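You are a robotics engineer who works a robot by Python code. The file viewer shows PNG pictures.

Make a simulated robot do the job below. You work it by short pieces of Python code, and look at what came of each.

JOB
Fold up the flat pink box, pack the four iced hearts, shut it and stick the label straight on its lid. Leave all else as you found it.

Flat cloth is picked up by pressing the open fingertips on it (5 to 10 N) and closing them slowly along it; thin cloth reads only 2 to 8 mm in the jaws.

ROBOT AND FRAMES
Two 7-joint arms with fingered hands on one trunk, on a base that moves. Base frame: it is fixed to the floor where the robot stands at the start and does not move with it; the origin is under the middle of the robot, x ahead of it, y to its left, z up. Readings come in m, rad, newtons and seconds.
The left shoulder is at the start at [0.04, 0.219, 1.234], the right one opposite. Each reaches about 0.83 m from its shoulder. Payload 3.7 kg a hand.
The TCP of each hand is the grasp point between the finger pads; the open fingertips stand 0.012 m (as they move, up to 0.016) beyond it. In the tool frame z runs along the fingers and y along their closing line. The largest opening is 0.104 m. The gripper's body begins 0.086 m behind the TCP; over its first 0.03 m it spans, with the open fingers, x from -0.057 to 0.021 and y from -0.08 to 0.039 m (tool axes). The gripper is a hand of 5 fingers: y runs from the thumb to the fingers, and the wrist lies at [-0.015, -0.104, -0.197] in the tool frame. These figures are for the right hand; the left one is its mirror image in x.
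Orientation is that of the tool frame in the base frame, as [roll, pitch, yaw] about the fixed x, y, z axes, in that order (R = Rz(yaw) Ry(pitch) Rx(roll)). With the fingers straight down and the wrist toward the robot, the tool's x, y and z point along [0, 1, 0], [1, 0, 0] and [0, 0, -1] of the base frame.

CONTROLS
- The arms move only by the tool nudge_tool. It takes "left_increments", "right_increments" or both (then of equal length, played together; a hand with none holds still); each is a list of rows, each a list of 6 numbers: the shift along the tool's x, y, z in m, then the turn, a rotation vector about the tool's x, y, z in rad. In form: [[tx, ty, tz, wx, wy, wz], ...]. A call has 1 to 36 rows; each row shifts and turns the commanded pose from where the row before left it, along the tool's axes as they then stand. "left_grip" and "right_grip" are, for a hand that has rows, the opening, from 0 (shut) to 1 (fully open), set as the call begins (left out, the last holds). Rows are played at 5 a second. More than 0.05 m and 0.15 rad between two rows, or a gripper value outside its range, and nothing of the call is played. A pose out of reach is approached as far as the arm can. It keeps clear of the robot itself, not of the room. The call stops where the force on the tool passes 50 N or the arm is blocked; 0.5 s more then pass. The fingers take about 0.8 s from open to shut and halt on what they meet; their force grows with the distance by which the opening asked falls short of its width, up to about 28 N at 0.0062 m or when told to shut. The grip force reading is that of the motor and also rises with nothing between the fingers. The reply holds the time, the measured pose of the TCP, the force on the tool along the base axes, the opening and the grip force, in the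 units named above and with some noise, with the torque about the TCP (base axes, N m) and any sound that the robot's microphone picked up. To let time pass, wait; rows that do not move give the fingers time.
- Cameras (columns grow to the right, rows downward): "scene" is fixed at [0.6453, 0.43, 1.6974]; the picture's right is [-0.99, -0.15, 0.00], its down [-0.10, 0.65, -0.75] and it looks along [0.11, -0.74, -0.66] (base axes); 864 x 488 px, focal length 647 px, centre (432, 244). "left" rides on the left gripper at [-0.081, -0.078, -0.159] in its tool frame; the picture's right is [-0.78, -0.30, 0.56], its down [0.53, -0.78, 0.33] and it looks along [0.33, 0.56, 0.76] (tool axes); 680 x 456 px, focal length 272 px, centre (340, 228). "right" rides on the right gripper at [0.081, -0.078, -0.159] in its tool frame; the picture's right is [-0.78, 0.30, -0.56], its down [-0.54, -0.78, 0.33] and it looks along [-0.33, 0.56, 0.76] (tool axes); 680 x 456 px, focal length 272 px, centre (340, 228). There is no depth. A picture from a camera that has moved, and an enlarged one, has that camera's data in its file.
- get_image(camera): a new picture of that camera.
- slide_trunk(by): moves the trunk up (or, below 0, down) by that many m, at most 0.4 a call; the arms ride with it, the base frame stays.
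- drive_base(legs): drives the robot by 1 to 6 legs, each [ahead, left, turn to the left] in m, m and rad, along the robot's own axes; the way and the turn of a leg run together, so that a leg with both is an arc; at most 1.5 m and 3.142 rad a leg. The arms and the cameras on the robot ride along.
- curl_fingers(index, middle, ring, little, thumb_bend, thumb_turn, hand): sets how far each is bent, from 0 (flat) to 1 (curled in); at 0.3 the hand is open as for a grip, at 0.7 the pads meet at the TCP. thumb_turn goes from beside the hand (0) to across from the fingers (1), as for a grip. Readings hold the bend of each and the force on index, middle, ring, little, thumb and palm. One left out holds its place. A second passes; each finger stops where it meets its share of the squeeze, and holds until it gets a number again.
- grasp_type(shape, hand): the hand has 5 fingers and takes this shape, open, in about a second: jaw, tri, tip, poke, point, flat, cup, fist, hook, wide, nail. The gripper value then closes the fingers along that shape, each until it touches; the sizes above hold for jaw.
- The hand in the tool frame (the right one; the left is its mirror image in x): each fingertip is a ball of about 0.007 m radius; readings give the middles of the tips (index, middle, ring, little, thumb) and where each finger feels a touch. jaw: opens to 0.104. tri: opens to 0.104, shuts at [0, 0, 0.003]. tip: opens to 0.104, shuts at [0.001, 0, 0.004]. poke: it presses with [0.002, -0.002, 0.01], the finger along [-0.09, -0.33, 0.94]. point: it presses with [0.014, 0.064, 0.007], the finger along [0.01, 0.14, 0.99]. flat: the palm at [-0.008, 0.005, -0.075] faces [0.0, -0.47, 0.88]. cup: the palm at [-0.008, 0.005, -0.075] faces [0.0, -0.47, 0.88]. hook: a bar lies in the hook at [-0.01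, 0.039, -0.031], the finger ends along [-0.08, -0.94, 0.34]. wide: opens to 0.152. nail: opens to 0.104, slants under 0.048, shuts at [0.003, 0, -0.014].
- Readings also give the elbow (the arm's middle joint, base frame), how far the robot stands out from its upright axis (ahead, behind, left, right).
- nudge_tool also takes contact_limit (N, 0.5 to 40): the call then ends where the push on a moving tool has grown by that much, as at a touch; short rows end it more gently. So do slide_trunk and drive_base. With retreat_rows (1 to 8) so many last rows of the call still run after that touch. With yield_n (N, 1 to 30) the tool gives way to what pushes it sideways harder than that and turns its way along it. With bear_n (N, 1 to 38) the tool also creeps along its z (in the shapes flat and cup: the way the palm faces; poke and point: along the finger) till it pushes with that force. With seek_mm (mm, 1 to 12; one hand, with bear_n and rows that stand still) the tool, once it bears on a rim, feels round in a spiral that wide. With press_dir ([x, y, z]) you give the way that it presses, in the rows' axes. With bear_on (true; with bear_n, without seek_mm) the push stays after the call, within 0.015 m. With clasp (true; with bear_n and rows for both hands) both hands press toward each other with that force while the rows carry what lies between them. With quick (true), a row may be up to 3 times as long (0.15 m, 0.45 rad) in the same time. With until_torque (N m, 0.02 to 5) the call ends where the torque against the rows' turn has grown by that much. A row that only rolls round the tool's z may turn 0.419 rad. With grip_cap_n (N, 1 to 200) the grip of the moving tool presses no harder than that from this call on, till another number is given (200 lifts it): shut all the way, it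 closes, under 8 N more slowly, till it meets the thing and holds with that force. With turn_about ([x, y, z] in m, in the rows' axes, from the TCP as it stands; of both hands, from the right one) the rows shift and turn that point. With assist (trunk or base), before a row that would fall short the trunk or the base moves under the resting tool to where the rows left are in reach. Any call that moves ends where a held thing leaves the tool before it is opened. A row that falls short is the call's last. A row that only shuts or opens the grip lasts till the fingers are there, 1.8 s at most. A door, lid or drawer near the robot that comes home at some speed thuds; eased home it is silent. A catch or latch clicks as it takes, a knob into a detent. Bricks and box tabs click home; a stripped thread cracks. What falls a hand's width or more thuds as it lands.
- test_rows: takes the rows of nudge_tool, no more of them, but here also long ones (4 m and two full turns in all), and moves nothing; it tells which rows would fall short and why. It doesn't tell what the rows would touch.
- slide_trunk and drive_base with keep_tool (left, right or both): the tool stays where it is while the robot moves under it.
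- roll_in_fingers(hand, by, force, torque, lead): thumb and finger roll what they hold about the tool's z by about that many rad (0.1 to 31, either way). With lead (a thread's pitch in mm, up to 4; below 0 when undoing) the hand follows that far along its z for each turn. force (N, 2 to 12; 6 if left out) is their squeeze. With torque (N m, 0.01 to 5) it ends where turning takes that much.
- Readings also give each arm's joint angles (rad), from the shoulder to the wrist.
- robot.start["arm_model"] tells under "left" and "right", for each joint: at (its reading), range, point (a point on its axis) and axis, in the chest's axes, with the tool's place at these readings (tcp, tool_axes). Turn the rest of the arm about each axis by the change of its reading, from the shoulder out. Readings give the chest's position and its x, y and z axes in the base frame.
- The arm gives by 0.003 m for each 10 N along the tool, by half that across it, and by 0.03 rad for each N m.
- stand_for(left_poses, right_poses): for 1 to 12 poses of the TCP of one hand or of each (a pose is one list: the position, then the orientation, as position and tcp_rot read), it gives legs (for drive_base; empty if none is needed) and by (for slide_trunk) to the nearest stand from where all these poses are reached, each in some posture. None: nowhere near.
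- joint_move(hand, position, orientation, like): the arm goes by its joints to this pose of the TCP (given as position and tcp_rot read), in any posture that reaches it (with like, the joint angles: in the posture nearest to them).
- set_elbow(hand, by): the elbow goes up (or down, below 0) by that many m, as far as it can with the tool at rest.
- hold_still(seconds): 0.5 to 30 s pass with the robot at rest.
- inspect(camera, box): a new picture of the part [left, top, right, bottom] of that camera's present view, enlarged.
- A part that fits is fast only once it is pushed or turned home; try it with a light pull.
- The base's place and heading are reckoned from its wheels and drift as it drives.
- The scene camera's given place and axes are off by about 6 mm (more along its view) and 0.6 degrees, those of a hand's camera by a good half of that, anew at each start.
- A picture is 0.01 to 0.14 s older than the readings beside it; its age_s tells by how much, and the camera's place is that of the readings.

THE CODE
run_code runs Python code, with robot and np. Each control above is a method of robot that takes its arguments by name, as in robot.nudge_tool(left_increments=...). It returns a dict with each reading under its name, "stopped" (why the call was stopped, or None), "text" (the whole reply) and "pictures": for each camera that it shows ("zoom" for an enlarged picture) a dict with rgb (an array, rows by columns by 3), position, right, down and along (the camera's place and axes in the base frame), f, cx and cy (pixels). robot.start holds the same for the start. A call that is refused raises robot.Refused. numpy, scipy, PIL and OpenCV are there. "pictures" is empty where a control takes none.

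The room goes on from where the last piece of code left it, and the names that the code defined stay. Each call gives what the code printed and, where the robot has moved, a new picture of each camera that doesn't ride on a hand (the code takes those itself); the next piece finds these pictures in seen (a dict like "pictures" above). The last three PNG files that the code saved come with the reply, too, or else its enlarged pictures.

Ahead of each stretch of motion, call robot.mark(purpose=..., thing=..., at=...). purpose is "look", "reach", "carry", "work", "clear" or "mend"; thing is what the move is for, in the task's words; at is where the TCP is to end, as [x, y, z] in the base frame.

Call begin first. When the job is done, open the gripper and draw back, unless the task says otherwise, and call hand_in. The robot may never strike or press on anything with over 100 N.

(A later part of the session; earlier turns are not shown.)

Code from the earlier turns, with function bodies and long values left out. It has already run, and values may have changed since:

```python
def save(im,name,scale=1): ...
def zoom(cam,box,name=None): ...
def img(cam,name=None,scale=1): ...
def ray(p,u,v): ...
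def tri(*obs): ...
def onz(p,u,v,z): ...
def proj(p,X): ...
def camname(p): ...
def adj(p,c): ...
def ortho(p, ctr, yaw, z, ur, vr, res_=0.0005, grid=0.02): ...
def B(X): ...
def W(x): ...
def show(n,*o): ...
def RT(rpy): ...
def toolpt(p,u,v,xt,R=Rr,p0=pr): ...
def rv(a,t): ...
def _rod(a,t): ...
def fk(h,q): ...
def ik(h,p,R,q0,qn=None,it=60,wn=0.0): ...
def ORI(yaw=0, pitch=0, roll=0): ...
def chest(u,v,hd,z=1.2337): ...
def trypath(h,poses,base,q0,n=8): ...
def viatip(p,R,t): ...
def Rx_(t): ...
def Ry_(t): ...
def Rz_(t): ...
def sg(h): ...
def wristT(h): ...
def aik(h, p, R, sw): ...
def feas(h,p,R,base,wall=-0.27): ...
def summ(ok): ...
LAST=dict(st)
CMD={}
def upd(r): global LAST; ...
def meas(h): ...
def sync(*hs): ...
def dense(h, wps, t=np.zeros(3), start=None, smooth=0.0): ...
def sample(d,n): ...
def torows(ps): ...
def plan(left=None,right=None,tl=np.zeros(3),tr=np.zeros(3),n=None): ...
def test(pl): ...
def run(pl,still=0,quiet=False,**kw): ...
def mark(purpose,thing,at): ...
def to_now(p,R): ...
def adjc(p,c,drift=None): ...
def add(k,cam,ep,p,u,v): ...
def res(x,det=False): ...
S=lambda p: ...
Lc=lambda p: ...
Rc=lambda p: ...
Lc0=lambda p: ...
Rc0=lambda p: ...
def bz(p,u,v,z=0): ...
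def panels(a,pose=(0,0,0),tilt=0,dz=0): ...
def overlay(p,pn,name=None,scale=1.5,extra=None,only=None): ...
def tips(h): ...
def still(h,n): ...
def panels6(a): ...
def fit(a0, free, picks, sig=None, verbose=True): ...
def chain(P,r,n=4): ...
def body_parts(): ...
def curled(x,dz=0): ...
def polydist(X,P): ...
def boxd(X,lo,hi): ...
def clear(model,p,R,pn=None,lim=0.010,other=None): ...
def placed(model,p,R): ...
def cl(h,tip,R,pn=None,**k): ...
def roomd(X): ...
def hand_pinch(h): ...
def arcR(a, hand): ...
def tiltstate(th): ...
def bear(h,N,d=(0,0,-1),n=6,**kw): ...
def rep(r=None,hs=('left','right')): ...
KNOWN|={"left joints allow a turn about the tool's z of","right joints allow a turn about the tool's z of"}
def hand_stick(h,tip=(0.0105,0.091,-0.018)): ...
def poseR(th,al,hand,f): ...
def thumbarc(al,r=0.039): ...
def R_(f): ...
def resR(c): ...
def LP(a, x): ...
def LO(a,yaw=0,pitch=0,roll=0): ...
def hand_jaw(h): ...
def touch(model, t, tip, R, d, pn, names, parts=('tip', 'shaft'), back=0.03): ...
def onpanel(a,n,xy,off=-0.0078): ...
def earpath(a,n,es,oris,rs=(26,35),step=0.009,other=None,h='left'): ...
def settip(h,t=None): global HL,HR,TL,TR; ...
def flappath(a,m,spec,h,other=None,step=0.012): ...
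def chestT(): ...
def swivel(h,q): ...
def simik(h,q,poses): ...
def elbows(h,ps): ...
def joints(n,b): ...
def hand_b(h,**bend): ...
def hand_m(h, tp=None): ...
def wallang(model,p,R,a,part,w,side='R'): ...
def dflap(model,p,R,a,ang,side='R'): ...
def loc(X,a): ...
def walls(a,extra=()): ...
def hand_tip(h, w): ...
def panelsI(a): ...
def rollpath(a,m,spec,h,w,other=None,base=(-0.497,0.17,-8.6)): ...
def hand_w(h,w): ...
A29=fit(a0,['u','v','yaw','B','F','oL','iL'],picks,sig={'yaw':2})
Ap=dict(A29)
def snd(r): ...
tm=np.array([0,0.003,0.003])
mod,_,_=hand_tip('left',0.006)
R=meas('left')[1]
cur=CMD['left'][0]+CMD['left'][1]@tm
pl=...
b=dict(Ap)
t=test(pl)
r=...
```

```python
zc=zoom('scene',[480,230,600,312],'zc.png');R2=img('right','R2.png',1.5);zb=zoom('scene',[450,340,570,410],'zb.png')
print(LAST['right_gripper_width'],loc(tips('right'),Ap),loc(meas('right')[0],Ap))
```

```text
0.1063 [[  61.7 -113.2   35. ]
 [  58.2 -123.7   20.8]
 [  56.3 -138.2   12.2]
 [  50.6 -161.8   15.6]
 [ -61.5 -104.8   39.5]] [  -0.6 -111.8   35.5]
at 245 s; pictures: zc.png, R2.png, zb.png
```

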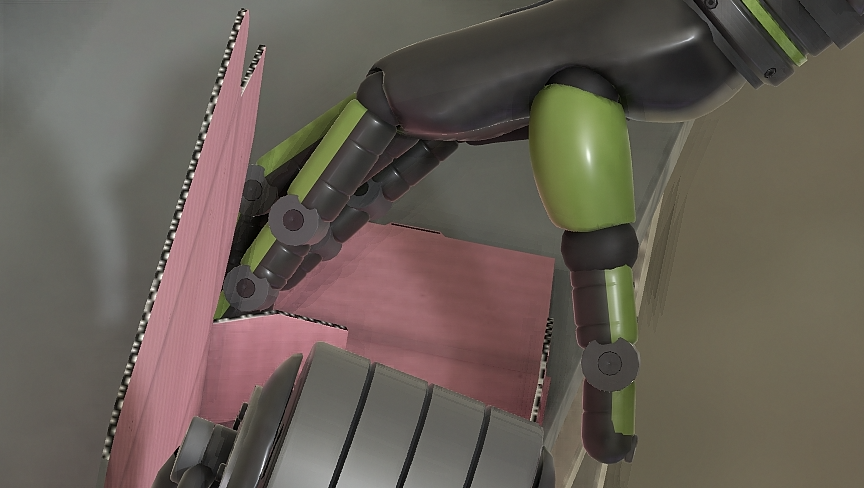

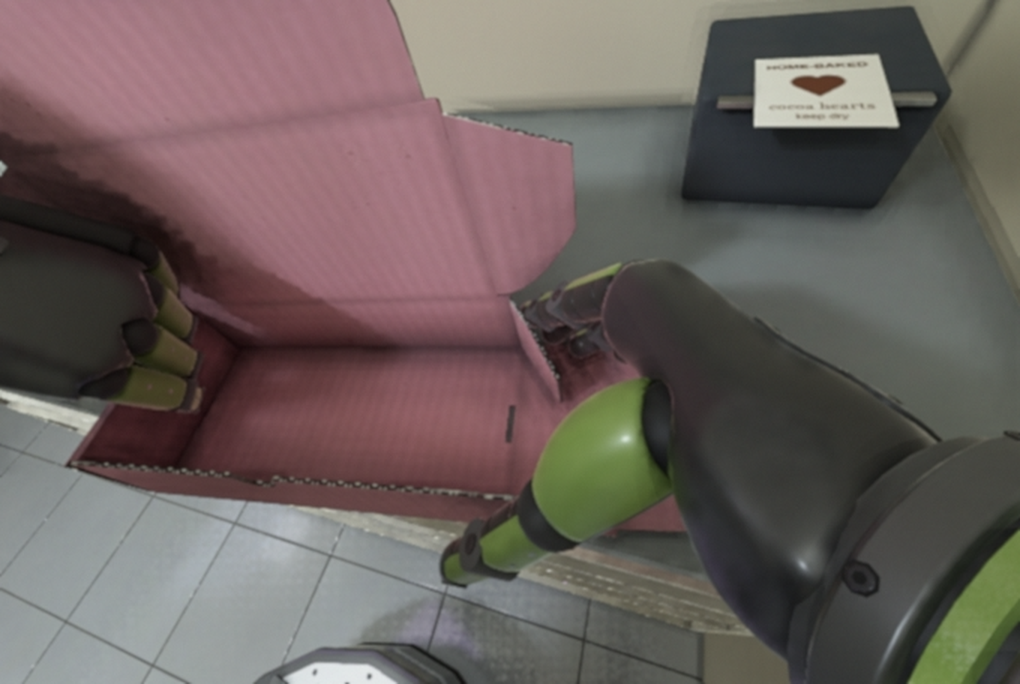

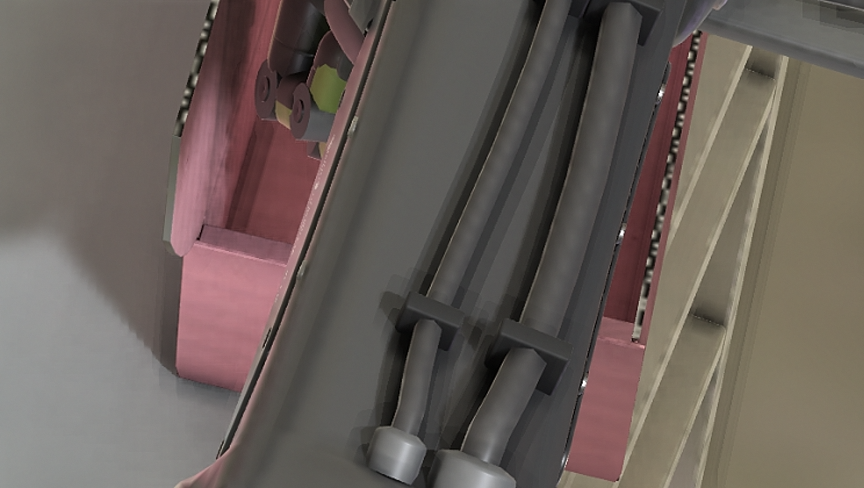

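```python
picks=[(S(zb),1.0,[('oL',1,177,375),('oL',0,620,480),('oL',3,644,346),('oL',2,184,256),('dL',5,176,137)]),
       (S(zc),1.0,[('eBR',3,347,329),('eBR',4,275,312),('B',(-103.5,50.5),213,321),('iR',3,555,258),('dR',5,264,45),('eFR',3,549,318)]),
       (Rc(R2),1.5,[('dR',5,571,144),('base',(0,-101.3),511,424),('B',(-103.5,50.5),511,299),('F',(103.5,50.5),75,464),('eBR',3,556,380),('lid',2,441,114)][:5])]
a0=dict(A29);a0.update(iL=180,oL=90,B=90,F=90,eBR=60,eFL=90,eBL=90)
A30=fit(a0,['u','v','yaw','B','F','eBR','eFR','lid'],picks,sig={'yaw':4,'lid':2})
overlay(Rc(R2),panels6(A30),'o3.png',1.5)
Au=dict(A30);Au.update(z=0,roll=0,tilt=0)
print(loc(tips('right'),Au),loc(meas('right')[0],Au),loc(meas('left')[0],Au))
def earang(mod,p,R,a,n,parts,e0):
    X=np.vstack([np.c_[p+mod[k][:,:3]@R.T,mod[k][:,3]] for k in parts]);last=e0
    for e in np.arange(e0,170,2.):
        b=dict(a);b[n]=e
        if (polydist(X[:,:3],panels6(b)[n])-X[:,3]).min()>0: return e
    return 999
eB,eF=35,0
for w,xyz,ro in ((0.104,(-3,-136,33),32),(0.07,(-2,-131,33),30),(0.036,(-1,-124,33),27),(0.036,(0,-115,33),24),(0.036,(0,-105,33),22),(0.036,(0,-95,33),20),(0.036,(0,-87,33),18),(0.036,(0,-82,33),17)):
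    mod,ti,tt=hand_tip('right',w);R=LO(Au,0,0,ro);p=LP(Au,xyz)
    eB=earang(mod,p,R,Au,'eBR',['index'],eB);eF=earang(mod,p,R,Au,'eFR',['thumb'],eF);b=dict(Au);b.update(eBR=eB,eFR=eF)
    print(w,xyz,eB,eF,loc(p+R@ti,Au),loc(p+R@tt,Au),clear(mod,p,R,panels6(b),0.008,other=placed(hand_tip('left',0.006)[0],*meas('left'))))
```

```text
resid mm oL 2 [ 0.1 -4. ]
  resid mm B (-103.5, 50.5) [-2.7 -1.5]
  resid mm F (103.5, 50.5) [-3.  -0.9]
fit {'u': '-44.0±0.4', 'v': '4.9±0.5', 'yaw': '8.7±0.2', 'B': '91.5±0.9', 'F': '89.3±1.8', 'eBR': '55.9±1.4', 'eFR': '3.4±1.9', 'lid': '0.0±1.4'} rms 1.18
[[  49.6 -114.6   35. ]
 [  45.3 -124.9   20.8]
 [  42.5 -139.2   12.2]
 [  35.2 -162.4   15.6]
 [ -72.8  -98.    39.5]] [ -12.5 -109.    35.5] [  0.1 103.5  27.2]
0.104 (-3, -136, 33) 35.0 2.0 [  55.3 -134.    30.7] [ -62.4 -134.4   30.5] thumb-eFR:1
0.07 (-2, -131, 33) 39.0 32.0 [  39.4 -128.9   30.4] [ -44.4 -129.5   30.4] thumb-eFR:0 index-eBR:0
0.036 (-1, -124, 33) 69.0 68.0 [  23.6 -121.9   30. ] [ -26.6 -122.6   30.3] index-eBR:0 thumb-eFR:0
0.036 (0, -115, 33) 87.0 86.0 [  24.6 -113.1   29.9] [ -25.6 -113.8   30.3] thumb-eFR:0 index-eBR:0 index-dR:5 palm-dR:7
0.036 (0, -105, 33) 111.0 110.0 [  24.6 -103.2   29.8] [ -25.6 -103.9   30.2] index-eBR:1 thumb-eFR:1 middle-dR:4 index-dR:5 palm-dR:7
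0.036 (0, -95, 33) 137.0 130.0 [ 24.6 -93.3  29.7] [-25.5 -94.   30.2] index-eBR:0 thumb-eFR:1 middle-dR:3 index-dR:5 index-lid:5 palm-dR:7 ring-dR:7
0.036 (0, -87, 33) 151.0 142.0 [ 24.5 -85.4  29.7] [-25.6 -86.1  30.1] index-eBR:0 thumb-eFR:1 middle-dR:3 index-lid:5 ring-dR:5 index-dR:6 palm-dR:7 palm-lid:8
0.036 (0, -82, 33) 155.0 148.0 [ 24.6 -80.5  29.6] [-25.6 -81.1  30.1] index-eBR:0 thumb-eFR:1 middle-dR:3 index-lid:5 ring-dR:5 palm-dR:7 palm-lid:7 index-dR:8
at 245 s; pictures: o3.png
```

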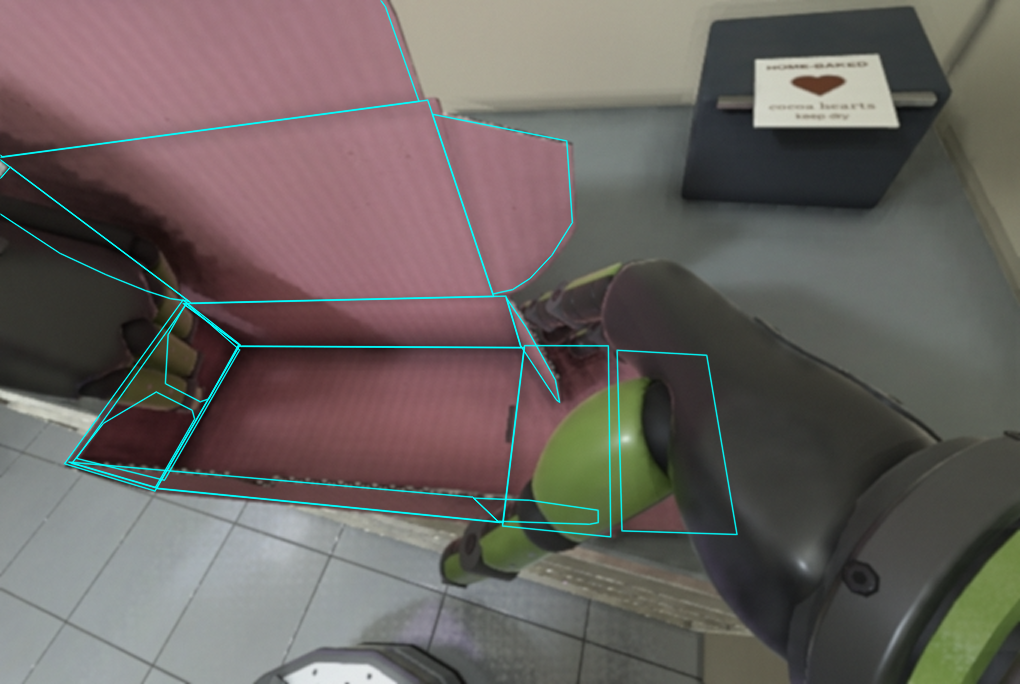

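```python
sync()
mark('reach','right ears of the box',LP(Au,(-7,-136,34)))
pl=plan(left=[(CMD['left'][0]+[0,0,-0.0015],None,0.001)],right=[(LP(Au,(-8,-126,36)),LO(Au,-5,-2,40),0.008),(LP(Au,(-7,-136,34)),LO(Au,-1,0,33),0.008)])
HM=hand_m('right');b=dict(Au);b['eBR']=40
for p,R in pl['right']: print(loc(p,Au),clear(HM,p,R,panels6(b),0.006))
t=test(pl)
r=run(pl,right_grip=0.78)
if not r.get('stopped'):
    r=upd(robot.grasp_type(hand='right',shape='tip'));rep(r);print(LAST['right_fingertips'],loc(tips('right'),Au))
R2=img('right','R2.png',1.5);zc=zoom('scene',[480,230,600,312],'zc.png')
```

```text
[ -12.5 -109.    35.5] index-eBR:-1 middle-eBR:2 index-B:3 ring-oR:5
[ -10.8 -115.6   35.7] index-eBR:3
[  -9.  -122.1   35.9] 
[  -7.8 -127.7   35.7] 
[  -7.4 -131.8   34.8] 
[  -7. -136.   34.] 
rows 5 TEST: every row is in reach
left fingertips at the last pose, as now bent (base frame): [[0.61, -0.198, 0.842], [0.609, -0.206, 0.904], [0.623, -0.209, 0.914], [0.634, -0.212, 0.922], [0.612, -0.183, 0.847]]
right fingertips at the last pose, as now bent (base frame): [[0.634, -0.431, 0.858], [0.632, -0.444, 0.848], [0.63, -0.461, 0.842], [0.623, -0.483, 0.85], [0.513, -0.417, 0.856]]
extra {'left_touch': [[-0.0027, 0.0051, 0.0028], None, None, None, [-0.0021, -0.0027, 0.0019]]}
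left tcp [-0.0598  0.1068  0.0269] err [-0.2 -0.4  1.2] 0.001 F [-1.   0.6  6.2] M [-0.09 -0.02  0.  ] w 0.0112 ff [15.5, 0.0, 0.0, 0.1, 16.3, 0.0]
    q [1.117, 0.354, -1.527, 1.66, 0.949, -1.161, 0.007] elbow [-0.141  0.431  0.28 ] index [-60.4  98.5  22.1] [-0.0023, 0.0092, 0.0017]
right tcp [-0.0294 -0.1311  0.0347] err [ 0.9 -0.5  0.7] 0.003 F [ 0.6 -0.1  1. ] M [0.01 0.01 0.02] w 0.119 ff [0.0, 0.1, 0.1, 0.0, 0.0, 0.1]
    q [0.319, 0.538, -0.119, 1.484, 1.197, -1.197, -0.094] elbow [-0.408 -0.227  0.161] index [  34.9 -117.3   39. ] [0.0064, 0.0656, -0.0008]
left tcp [-0.0606  0.1065  0.0282] err [-1.  -0.7  2.5] 0.002 F [-1.7  1.7  6.8] M [-0.08  0.05 -0.01] w 0.0111 ff [15.4, 0.0, 0.0, 0.0, 17.0, 0.0]
    q [1.117, 0.351, -1.527, 1.658, 0.951, -1.161, 0.007] elbow [-0.141  0.431  0.28 ] index [-60.1  99.   23.3] [-0.0011, 0.0086, 0.0022]
right tcp [-0.0294 -0.1311  0.035 ] err [ 0.9 -0.5  1. ] 0.003 F [ 0.3 -0.  -0.4] M [0. 0. 0.] w 0.0977 ff [0.0, 0.0, 0.0, 0.0, 0.0, 0.1]
    q [0.319, 0.538, -0.117, 1.482, 1.199, -1.197, -0.094] elbow [-0.408 -0.227  0.157] index [  29.5 -122.7   33.3] [-0.0006, 0.0595, 0.0018]
[[-0.0006, 0.0595, 0.0018], [-0.0091, -0.0028, -0.044], [-0.0249, -0.0063, -0.0521], [-0.0368, -0.0085, -0.0574], [-0.0001, -0.06, 0.002]] [[  53.3 -137.2   33.3]
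 [  -9.6 -168.2   66.9]
 [ -13.4 -185.8   65. ]
 [ -15.9 -198.6   63. ]
 [ -66.1 -134.5   33.1]]
at 247 s; pictures: scene, R2.png, zc.png
```

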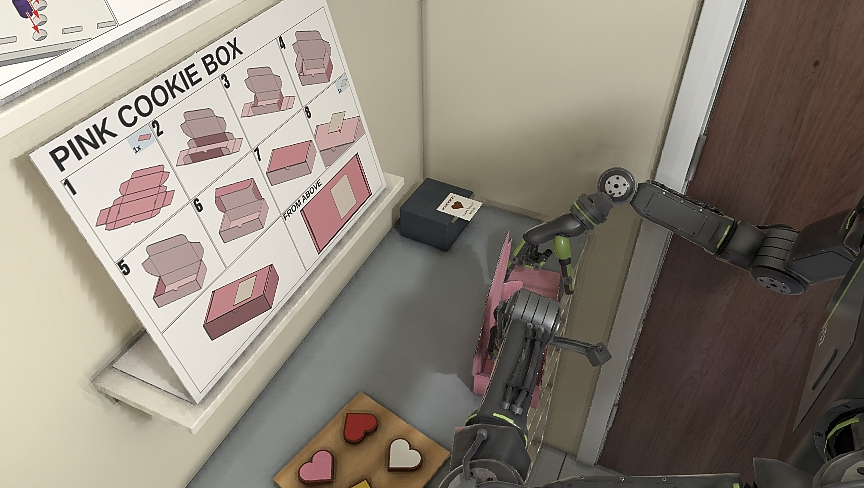

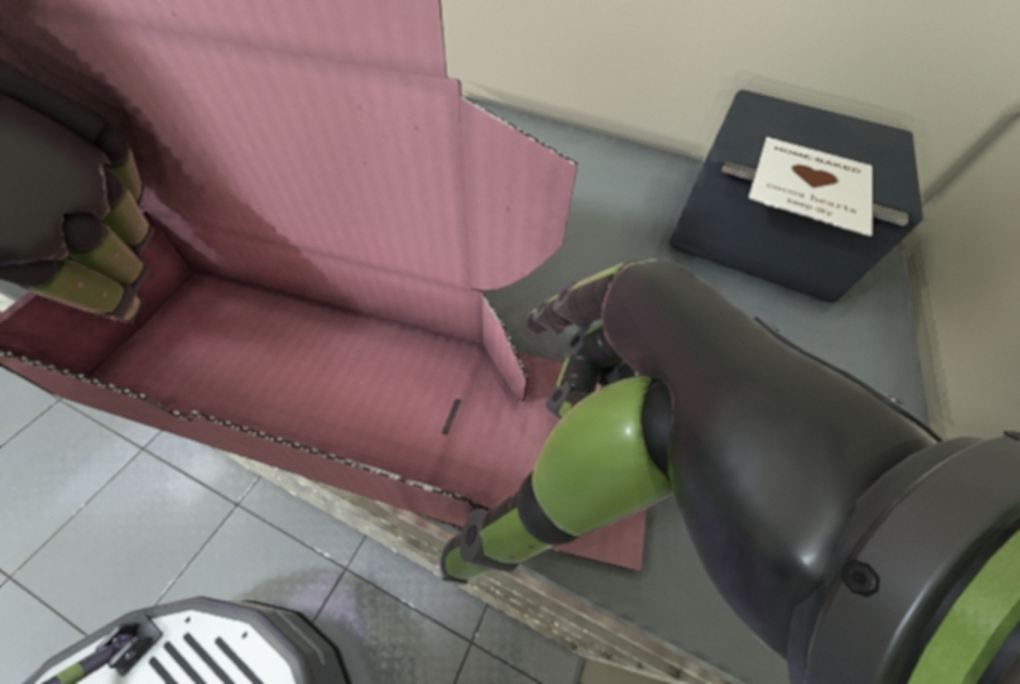

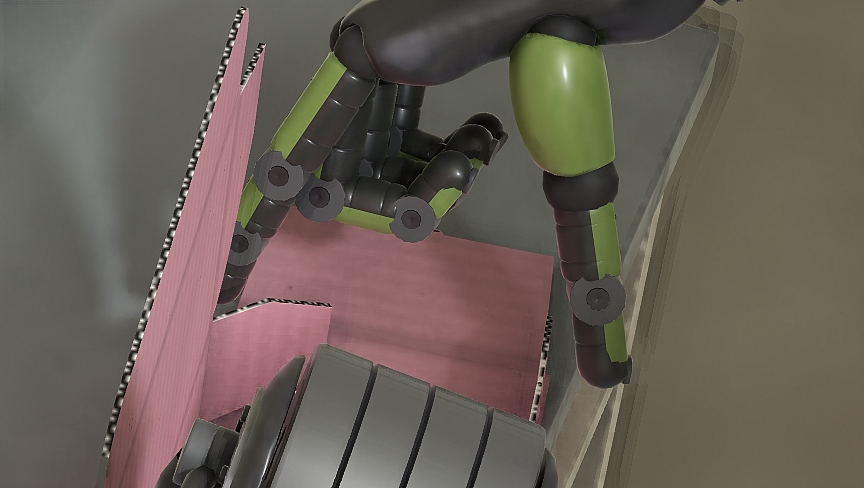

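```python
mark('work','right ears of the box (fold them in)',LP(Au,(0,-84,33)))
pl=plan(right=[(LP(Au,(-4,-131,33.5)),LO(Au,-1,0,31),0.003),(LP(Au,(-1,-120,33)),LO(Au,0,0,26),0.005)])
r=run(pl,still=2,right_grip=0.044/0.104);print(LAST['right_fingertips'],loc(tips('right'),Au)[[0,4]])
R2=img('right','R2.png',1.5);zc=zoom('scene',[480,230,600,312],'zc.png')
```

```text
extra {'left_mean force': [0.28, 0.28, 7.6], 'left_touch': [[-0.0024, 0.0058, 0.0033], None, None, None, [-0.0018, -0.0013, 0.001]], 'right_mean force': [-0.46, -0.4, -0.81], 'stopped in row 7 (right hand)': 'the held thing left the tool; the commanded pose is now the measured one'}
STOPPED: stopped in row 7 (right hand): the held thing left the tool; the commanded pose is now the measured one
right tcp [-0.0261 -0.114   0.034 ] err [0. 0. 0.] 0.000 F [ 0.4 -0.3 -0.7] M [-0.    0.01  0.  ] w 0.043 ff [0.0, 0.1, 0.0, 0.0, 0.0, 0.0]
    q [0.323, 0.529, -0.19, 1.581, 1.042, -1.182, -0.005] elbow [-0.406 -0.224  0.155] index [   2.7 -107.9   30.6] [0.0001, 0.0294, 0.0039]
[[0.0001, 0.0294, 0.0039], [-0.0087, -0.0036, -0.0471], [-0.0253, -0.0083, -0.0559], [-0.0358, -0.0083, -0.0617], [0.0, -0.0322, 0.002]] [[  29.1 -118.5   30.6]
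 [ -32.5 -119.2   32.1]]
at 249 s; pictures: scene, R2.png, zc.png
```

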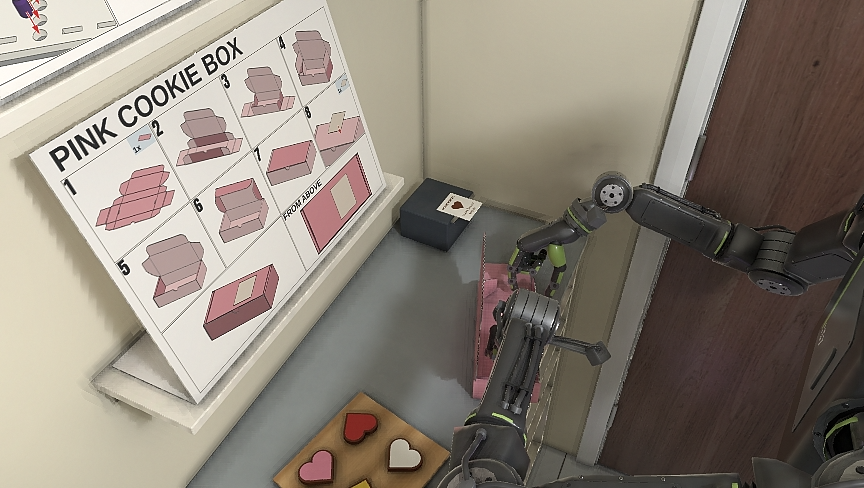

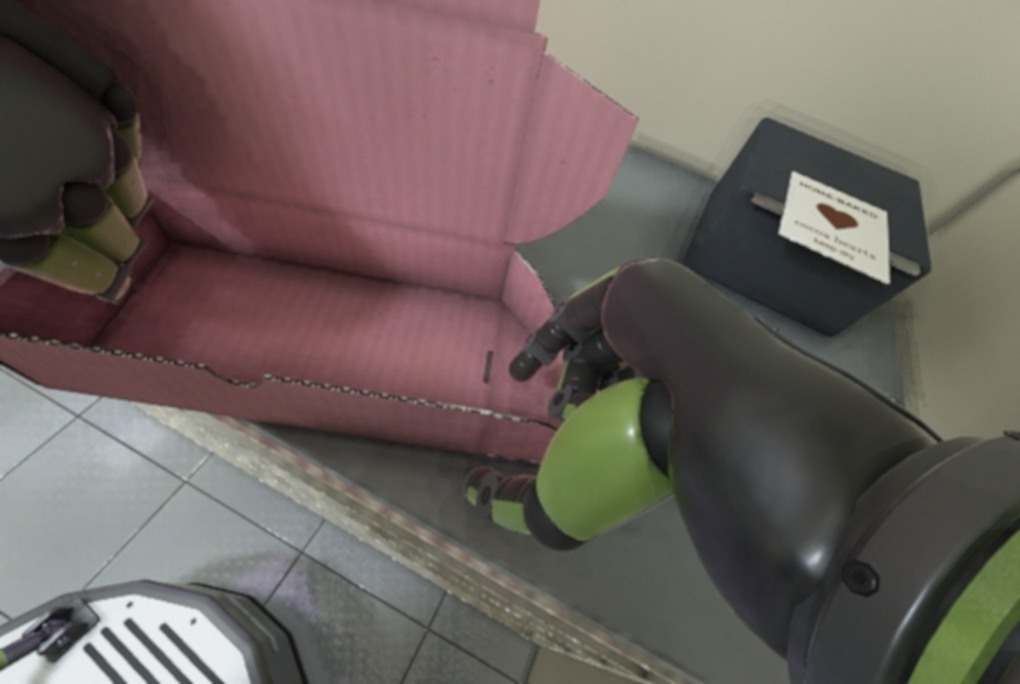

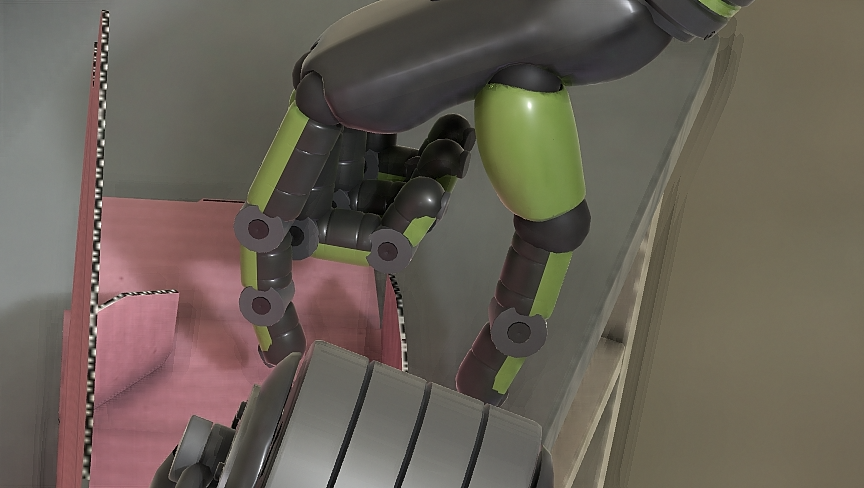

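```python
zb=zoom('scene',[450,340,570,410],'zb.png')
picks=[(S(zc),1.0,[('eBR',3,178,291),('eBR',4,126,294),('iR',2,104,197),('dR',5,96,43),('eFR',3,392,275)]),
       (Rc(R2),1.5,[('dR',5,638,119),('base',(0,-101.3),488,367),('B',(-103.5,50.5),514,248),('B',(103.5,0),168,241),('B',(-103.5,0),502,300),('F',(-103.5,0),487,458)])]
a0=dict(A30);a0.update(yaw=18,u=-28,v=8,eBR=35,eFR=10)
A31=fit(a0,['u','v','yaw','B','F','eBR','eFR'],picks,sig={'yaw':10,'B':2,'F':2})
overlay(Rc(R2),panels6(A31),'o3.png',1.5);overlay(S(zb),panels6(A31),'o1.png',1.0)
print(loc(tips('right'),A31)[[0,4]],loc(meas('right')[0],A31),loc(meas('left')[0],A31))
keys=[((-40,-190,-10),(45,50,0),0.08),((-36,-172,52),(48,45,-3),0.06),((-10,-113,88),(62,38,-6),0.042),((-6,-68,58),(80,26,-10),0.042),((-5,-75,34),(87,6,-10),0.042),((-4,-96,29),(89,13,-10),0.006),((-4,-96,24),(89,-18,-10),0.006)]
for a in (dict(u=-28,v=60,yaw=-15),dict(u=-12,v=60,yaw=-25)):
    print(a);wps=[]
    for x,o,w in keys:
        mod,ti,tt=hand_tip('right',w);R=LO(a,*o);p=LP(a,x)-R@ti;wps.append((p,R))
        print(x,np.round(p*1000),'wrist',np.round((p+R@np.array([-0.015,-0.104,-0.197]))*1000),clear(mod,p,R,None,0.02),summ(feas('right',p,R,(-0.497,0.17,-8.6))))
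    for k in (1,3,5,7): elbows('right',plan(right=wps[:k])['right'])
```

```text
resid mm iR 2 [-5.   1.1]
  resid mm B (-103.5, 0) [-0.7  1.9]
  resid mm F (-103.5, 0) [-4.8 -1.9]
fit {'u': '-23.6±0.9', 'v': '8.2±0.7', 'yaw': '19.9±0.5', 'B': '91.2±0.7', 'F': '89.3±2.0', 'eBR': '44.2±1.9', 'eFR': '2.5±2.4'} rms 1.53
[[ -14.7 -118.2   30.6]
 [ -75.3 -106.9   32.1]] [ -43.9 -114.1   34. ] [  0.8 103.8  28.5]
{'u': -28, 'v': 60, 'yaw': -15}
(-40, -190, -10) [-144. -130.  -44.] wrist [-325. -252.    3.]  [ -10,  50] 0.72 [ -10,  70] 0.95 
(-36, -172, 52) [-130. -114.   29.] wrist [-302. -239.   95.]  [  -5,  60] 0.72 [  -5,  60] 0.72 
(-10, -113, 88) [-82. -66.  74.] wrist [-217. -218.  166.]  [ -15,  50] 0.68 [ -15,  50] 0.68 
(-6, -68, 58) [-61. -29.  49.] wrist [-144. -189.  181.]  [ -30,  50] 0.84 [ -30,  50] 0.84 
(-5, -75, 34) [-61. -38.  35.] wrist [-115. -151.  220.]  [ -30,  55] 0.82 [ -25,  55] 0.82 
(-4, -96, 29) [-59. -42.  31.] wrist [-114. -178.  199.] thumb-table:19 [ -25,  55] 0.90 [ -25,  55] 0.90 
(-4, -96, 24) [-60. -40.  31.] wrist [-93. -70. 250.] index-table:19 [ -15, 125] 0.80 [  10, 125] 0.55 
right elbow v min -0.222 max -0.127, wrist v min -0.252; last q [-0.28  0.25  0.27  1.44  2.05 -0.99 -1.92] swivel 19
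right elbow v min -0.223 max -0.132, wrist v min -0.250; last q [-0.06  0.58 -0.07  1.83  1.66 -0.83 -1.24] swivel 36
right elbow v min -0.243 max -0.129, wrist v min -0.250; last q [ 0.42  0.62 -0.52  1.71  1.25 -1.18 -1.01] swivel 46
right elbow v min -0.244 max -0.131, wrist v min -0.250; last q [ 0.62  0.53 -0.77  1.72  0.88 -1.45 -0.7 ] swivel 51
{'u': -12, 'v': 60, 'yaw': -25}
(-40, -190, -10) [-159. -107.  -44.] wrist [-358. -195.    3.]  [   0,  40] 0.60 [   0,  70] 0.84 
(-36, -172, 52) [-142.  -93.   29.] wrist [-334. -187.   95.]  [   0,  55] 0.57 [   0,  60] 0.57 
(-10, -113, 88) [-87. -54.  74.] wrist [-246. -181.  166.]  [  -5,  50] 0.54 [  -5,  50] 0.54 
(-6, -68, 58) [-60. -22.  49.] wrist [-169. -165.  181.]  [ -15,  50] 0.72 [ -15,  50] 0.72 
(-5, -75, 34) [-61. -31.  35.] wrist [-135. -132.  220.]  [ -15,  55] 0.72 [ -15,  55] 0.71 
(-4, -96, 29) [-61. -35.  31.] wrist [-138. -160.  199.] thumb-table:19 [ -25,  55] 0.78 [ -25,  55] 0.78 
(-4, -96, 24) [-61. -33.  31.] wrist [-98. -57. 250.] index-table:19 [ -15, 125] 0.78 [  15,  80] 0.42 
right elbow v min -0.222 max -0.085, wrist v min -0.228; last q [-0.42  0.14  0.25  1.6   2.09 -0.79 -2.  ] swivel 15
right elbow v min -0.248 max -0.096, wrist v min -0.228; last q [-0.14  0.7  -0.21  1.98  1.46 -0.46 -0.97] swivel 47
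right elbow v min -0.257 max -0.092, wrist v min -0.228; last q [ 0.41  0.67 -0.61  1.8   1.12 -1.04 -0.73] swivel 51
right elbow v min -0.259 max -0.095, wrist v min -0.228; last q [ 0.65  0.54 -0.84  1.75  0.83 -1.42 -0.47] swivel 54
at 249 s; pictures: zb.png, o3.png, o1.png
```

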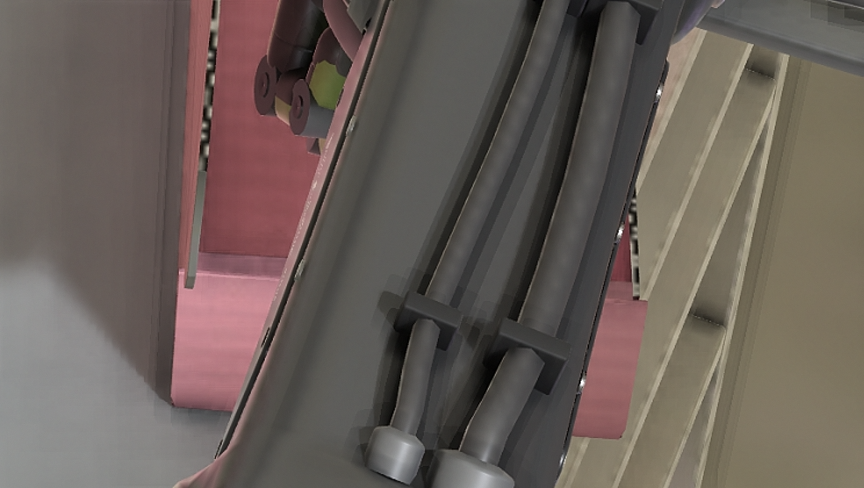

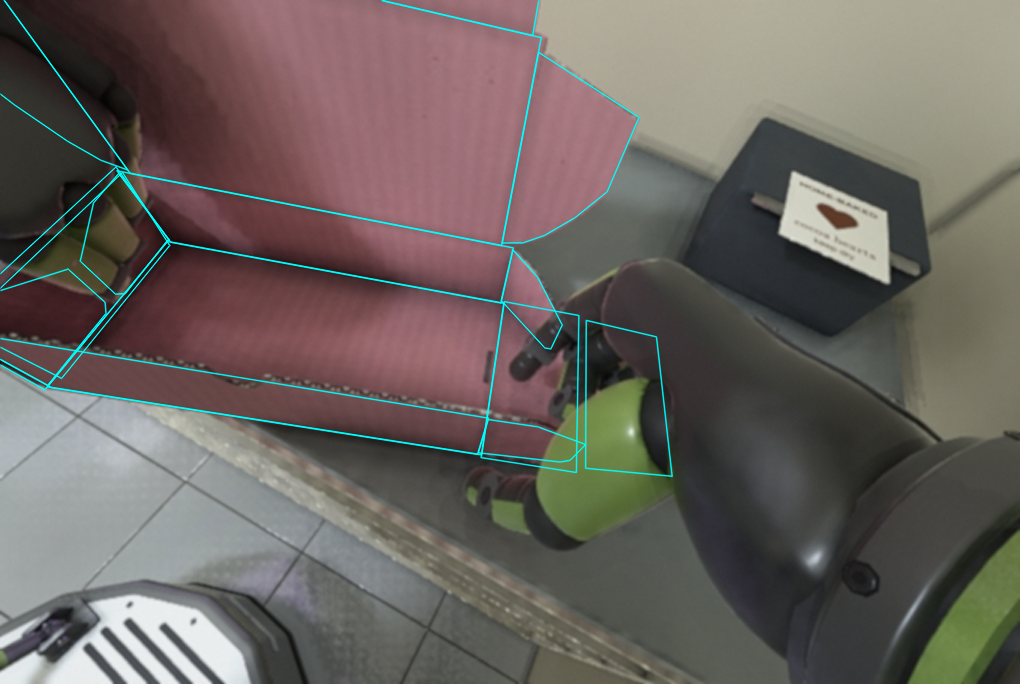

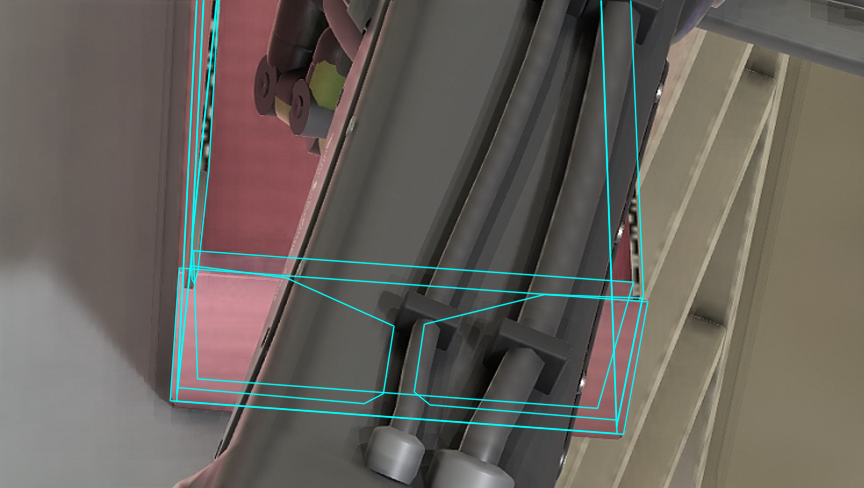

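```python
sync()
A0_=dict(A31);A0_.update(z=0,roll=0,tilt=0,B=90,F=90)
def lerpA(a,b,f):
    c=dict(a);c.update({k:a[k]+(b[k]-a[k])*f for k in ('u','v','yaw')});return c
Amid=dict(A0_,u=-40,v=14,yaw=-14);Atg=dict(A0_,u=-28,v=60,yaw=-15)
pL,RL=CMD['left'];lL=loc(pL,A0_);lL[2]+=1.8
tiR=np.array([0,0.0294,0.004]);modR,_,_=hand_tip('right',0.044);modL,_,_=hand_tip('left',0.006)
def rotz(R,d): return Rz_(np.radians(d))@R
PL=[CMD['left']];PR=[CMD['right']];n1=9
iR0=loc(CMD['right'][0]+CMD['right'][1]@tiR,A0_)
for k in range(1,n1+1):
    s=k/n1;f=max(0,(s-0.18)/0.82);f=f*f*(3-2*f)*0.5+f*0.5;a=lerpA(A0_,Amid,f)
    PL.append((LP(a,lL),rotz(RL,-15*f)))
    g=min(1,s/0.25);x=iR0+(np.array([-42.5,-114,36])-iR0)*g;R=ORI(8.7-22.7*s,0,26);PR.append((LP(a,x)-R@tiR,R))
    print(k,round(a['yaw'],1),'R:',clear(modR,*PR[-1],panels6(a),0.004),'| L:',clear({q:modL[q] for q in ('palm','little','ring','wrist','cam')},*PL[-1],panels6(a),0.008))
pl={'left':PL,'right':PR};elbows('right',PR);elbows('left',PL);t=test(pl)
mark('carry','the box (slide it so its right flap overhangs the shelf)',LP(Atg,lL))
if 'every row' in t['text']:
    r=run(pl)
    if not r.get('stopped'):
        pl2=plan(left=[(LP(Atg,lL),rotz(RL,-16),0.014)],right=[(CMD['right'][0]+[0.004,-0.002,0],None,0.01)]);r=run(pl2)
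za=zoom('scene',[400,220,620,460],'za.png');R2=img('right','R2.png',1.5)
```

```text
1 19.9 R:  | L: 
2 18.9 R: index-eFR:2 | L: 
3 15.1 R: index-eFR:-1 | L: 
4 10.3 R: index-eFR:-1 | L: 
5 4.7 R: index-eFR:-1 | L: 
6 -1.0 R: index-eFR:-1 | L: little-lid:6
7 -6.4 R: index-eFR:-1 | L: little-lid:5 palm-lid:6
8 -10.9 R: index-eFR:-1 | L: little-lid:4 palm-lid:4
9 -14.0 R: index-eFR:-1 | L: palm-lid:2 little-lid:3
right elbow v min -0.227 max -0.187, wrist v min -0.228; last q [-0.19  0.46 -0.03  2.18  0.58 -1.14  0.55] swivel 29
left elbow v min 0.429 max 0.435, wrist v min 0.143; last q [ 1.16  0.34 -1.51  1.46  1.19 -1.07 -0.48] swivel 85
rows 9 TEST: every row is in reach
left fingertips at the last pose, as now bent (base frame): [[0.654, -0.204, 0.846], [0.65, -0.21, 0.909], [0.663, -0.217, 0.919], [0.672, -0.222, 0.926], [0.658, -0.189, 0.851]]
right fingertips at the last pose, as now bent (base frame): [[0.511, -0.361, 0.858], [0.467, -0.37, 0.9], [0.454, -0.384, 0.901], [0.447, -0.394, 0.901], [0.458, -0.33, 0.859]]
extra {'left_touch': [[-0.0015, 0.0071, 0.0039], None, None, None, [-0.0017, -0.0008, 0.0015]]}
left tcp [-0.0158  0.1147  0.0292] err [-1.7  0.2 -1.1] 0.008 F [ 0.6 -0.1  1. ] M [-0.15  0.08 -0.04] w 0.0086 ff [17.0, 0.1, 0.0, 0.0, 17.4, 0.1]
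    q [1.155, 0.36, -1.503, 1.485, 1.182, -1.072, -0.473] elbow [-0.135  0.433  0.29 ] index [-19.5 105.7  23. ] [-0.0033, 0.0108, 0.0026]
right tcp [-0.1371 -0.0807  0.0401] err [0.7 0.2 0.5] 0.002 F [ 0.7 -0.1 -0.4] M [0.01 0.   0.02] w 0.0417 ff [0.3, 0.0, 0.0, 0.0, 0.0, 0.0]
    q [-0.192, 0.463, -0.035, 2.19, 0.564, -1.154, 0.555] elbow [-0.54  -0.186  0.127] index [-108.9  -85.9   35.5] [-0.0004, 0.0286, 0.0049]
extra {'left_touch': [[-0.0011, 0.0066, 0.0041], None, None, None, [-0.0022, -0.001, 0.0009]]}
left tcp [-0.0028  0.1604  0.028 ] err [-2.4  0.3 -2.3] 0.006 F [0.3 0.2 0.9] M [-0.14  0.02  0.  ] w 0.0087 ff [17.1, 0.0, 0.0, 0.1, 17.5, 0.1]
    q [1.148, 0.475, -1.484, 1.524, 1.229, -1.063, -0.581] elbow [-0.142  0.468  0.29 ] index [ -4.8 151.7  21.6] [-0.0016, 0.0103, 0.0032]
right tcp [-0.134  -0.0819  0.0397] err [-0.2  1.1  0.1] 0.004 F [ 0.1 -0.3 -0.3] M [-0.04 -0.01  0.  ] w 0.0441 ff [0.0, 0.0, 0.0, 0.0, 0.0, 0.1]
    q [-0.18, 0.466, -0.035, 2.178, 0.574, -1.154, 0.552] elbow [-0.541 -0.189  0.128] index [-105.   -87.6   36.1] [-0.0003, 0.0295, 0.0038]
at 253 s; pictures: scene, za.png, R2.png
```

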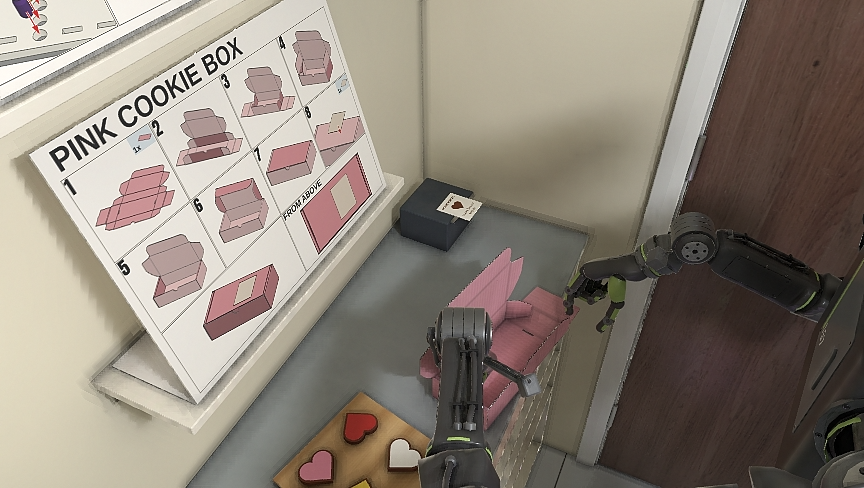

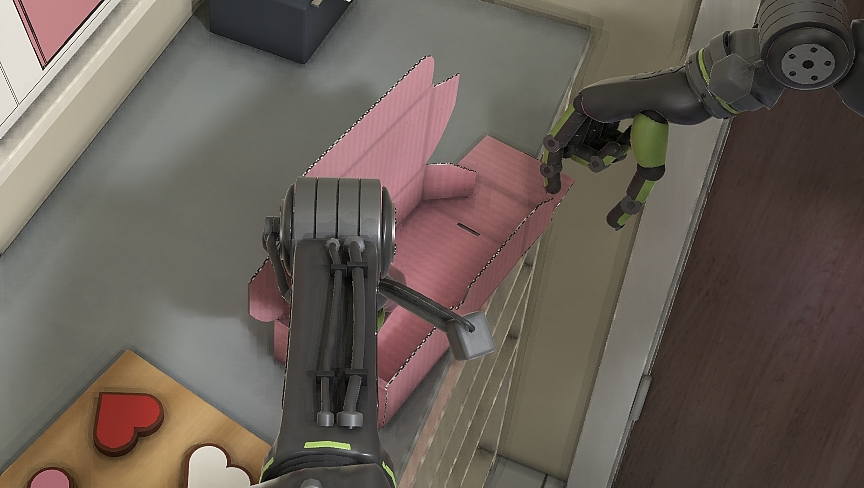

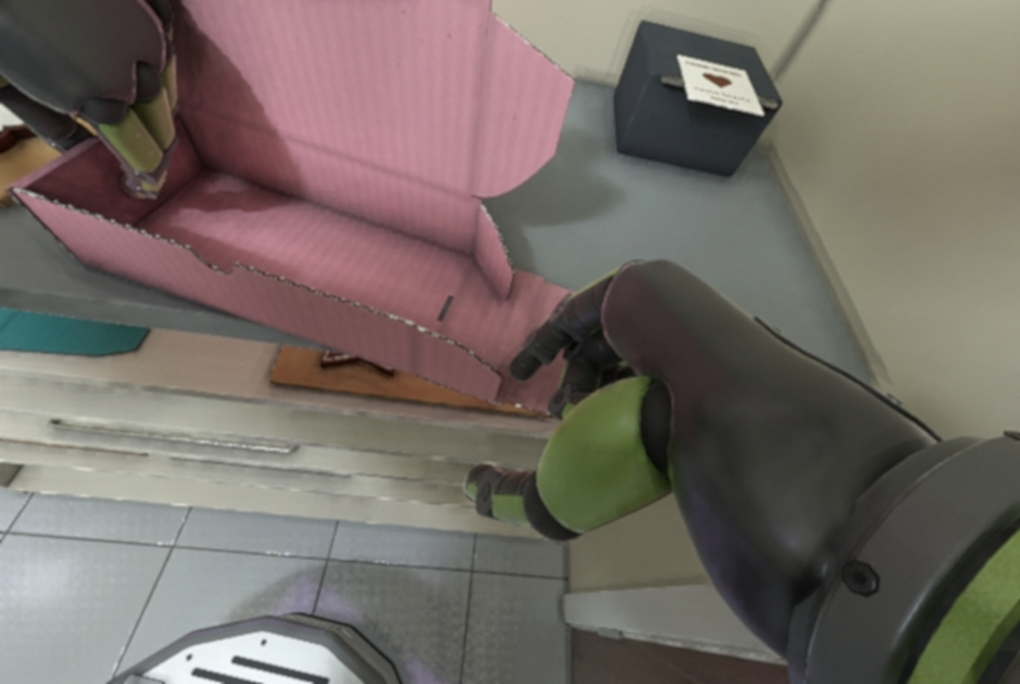

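```python
picks=[(S(za),1.0,[('eBR',3,475,171),('iR',2,488,135),('iR',3,574,182),('dR',5,458,73),('base',(0,-101.3),468,230),('F',(103.5,50.5),382,388),('F',(103.5,0),383,425)]),
       (Rc(R2),1.5,[('dR',5,574,79),('base',(0,-101.3),445,308),('B',(-103.5,50.5),481,201),('B',(103.5,0),205,165),('F',(103.5,50.5),13,190),('eFR',3,501,374)])]
a0=dict(Atg);a0.update(eBR=44,eFR=2)
A32=fit(a0,['u','v','yaw','B','F','eBR','eFR','z','roll','tilt'],picks,sig={'yaw':10,'B':2,'F':2,'z':1,'roll':1,'tilt':1})
overlay(Rc(R2),panels6(A32),'o3.png',1.5);overlay(S(za),panels6(A32),'o1.png',1.5)
Au=dict(A32,z=0,roll=0,tilt=0);pnu=panels6(Au)
print(loc(tips('right'),A32)[[0,4]],loc(meas('right')[0],A32),loc(meas('left')[0],A32))
RLp=LO(Au,-72,0,10);l0=loc(CMD['left'][0],Au)
wpL=[(LP(Au,(l0[0]-2,l0[1]-1,48)),LO(Au,-84,-12,11),0.014),(LP(Au,(-6,98,68)),LO(Au,-80,-6,11),0.02),(LP(Au,(-9,60,66)),LO(Au,-76,-2,10),0.03),(LP(Au,(-10,32,36)),RLp,0.025),(LP(Au,(-10,28,14)),RLp,0.012)]
plL=plan(left=wpL);m30,_,_=hand_tip('left',0.026)
for p,R in plL['left']: print(loc(p,Au),clear(m30,p,R,pnu,0.006))
```

```text
resid mm F (103.5, 50.5) [ 3.  -1.5]
fit {'u': '-24.5±0.6', 'v': '58.1±0.4', 'yaw': '-13.0±0.2', 'B': '90.5±0.7', 'F': '90.0±1.2', 'eBR': '43.8±1.9', 'eFR': '1.4±1.9', 'z': '0.2±0.5', 'roll': '0.2±0.2', 'tilt': '-0.6±0.6'} rms 0.89
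[[ -45.8 -160.    36.1]
 [-105.5 -160.2   37.3]] [ -75.3 -161.    39.7] [ -1.9 104.6  28. ]
[  0.5 104.8  30.3] middle-iL:3 little-lid:3 palm-lid:3 middle-oL:5 index-iL:6
[ -0.9 104.1  42.7] little-lid:4 palm-lid:4
[ -3.6 101.1  57.5] 
[-6.8 88.2 67.5] 
[-8.9 61.6 66.1] 
[-9.5 45.7 50.7] 
[-10.   31.8  35. ] 
[-10.   29.9  24.5] 
[-10.  28.  14.] index-base:3 thumb-base:4 index-table:5 thumb-table:5
at 253 s; pictures: o3.png, o1.png
```

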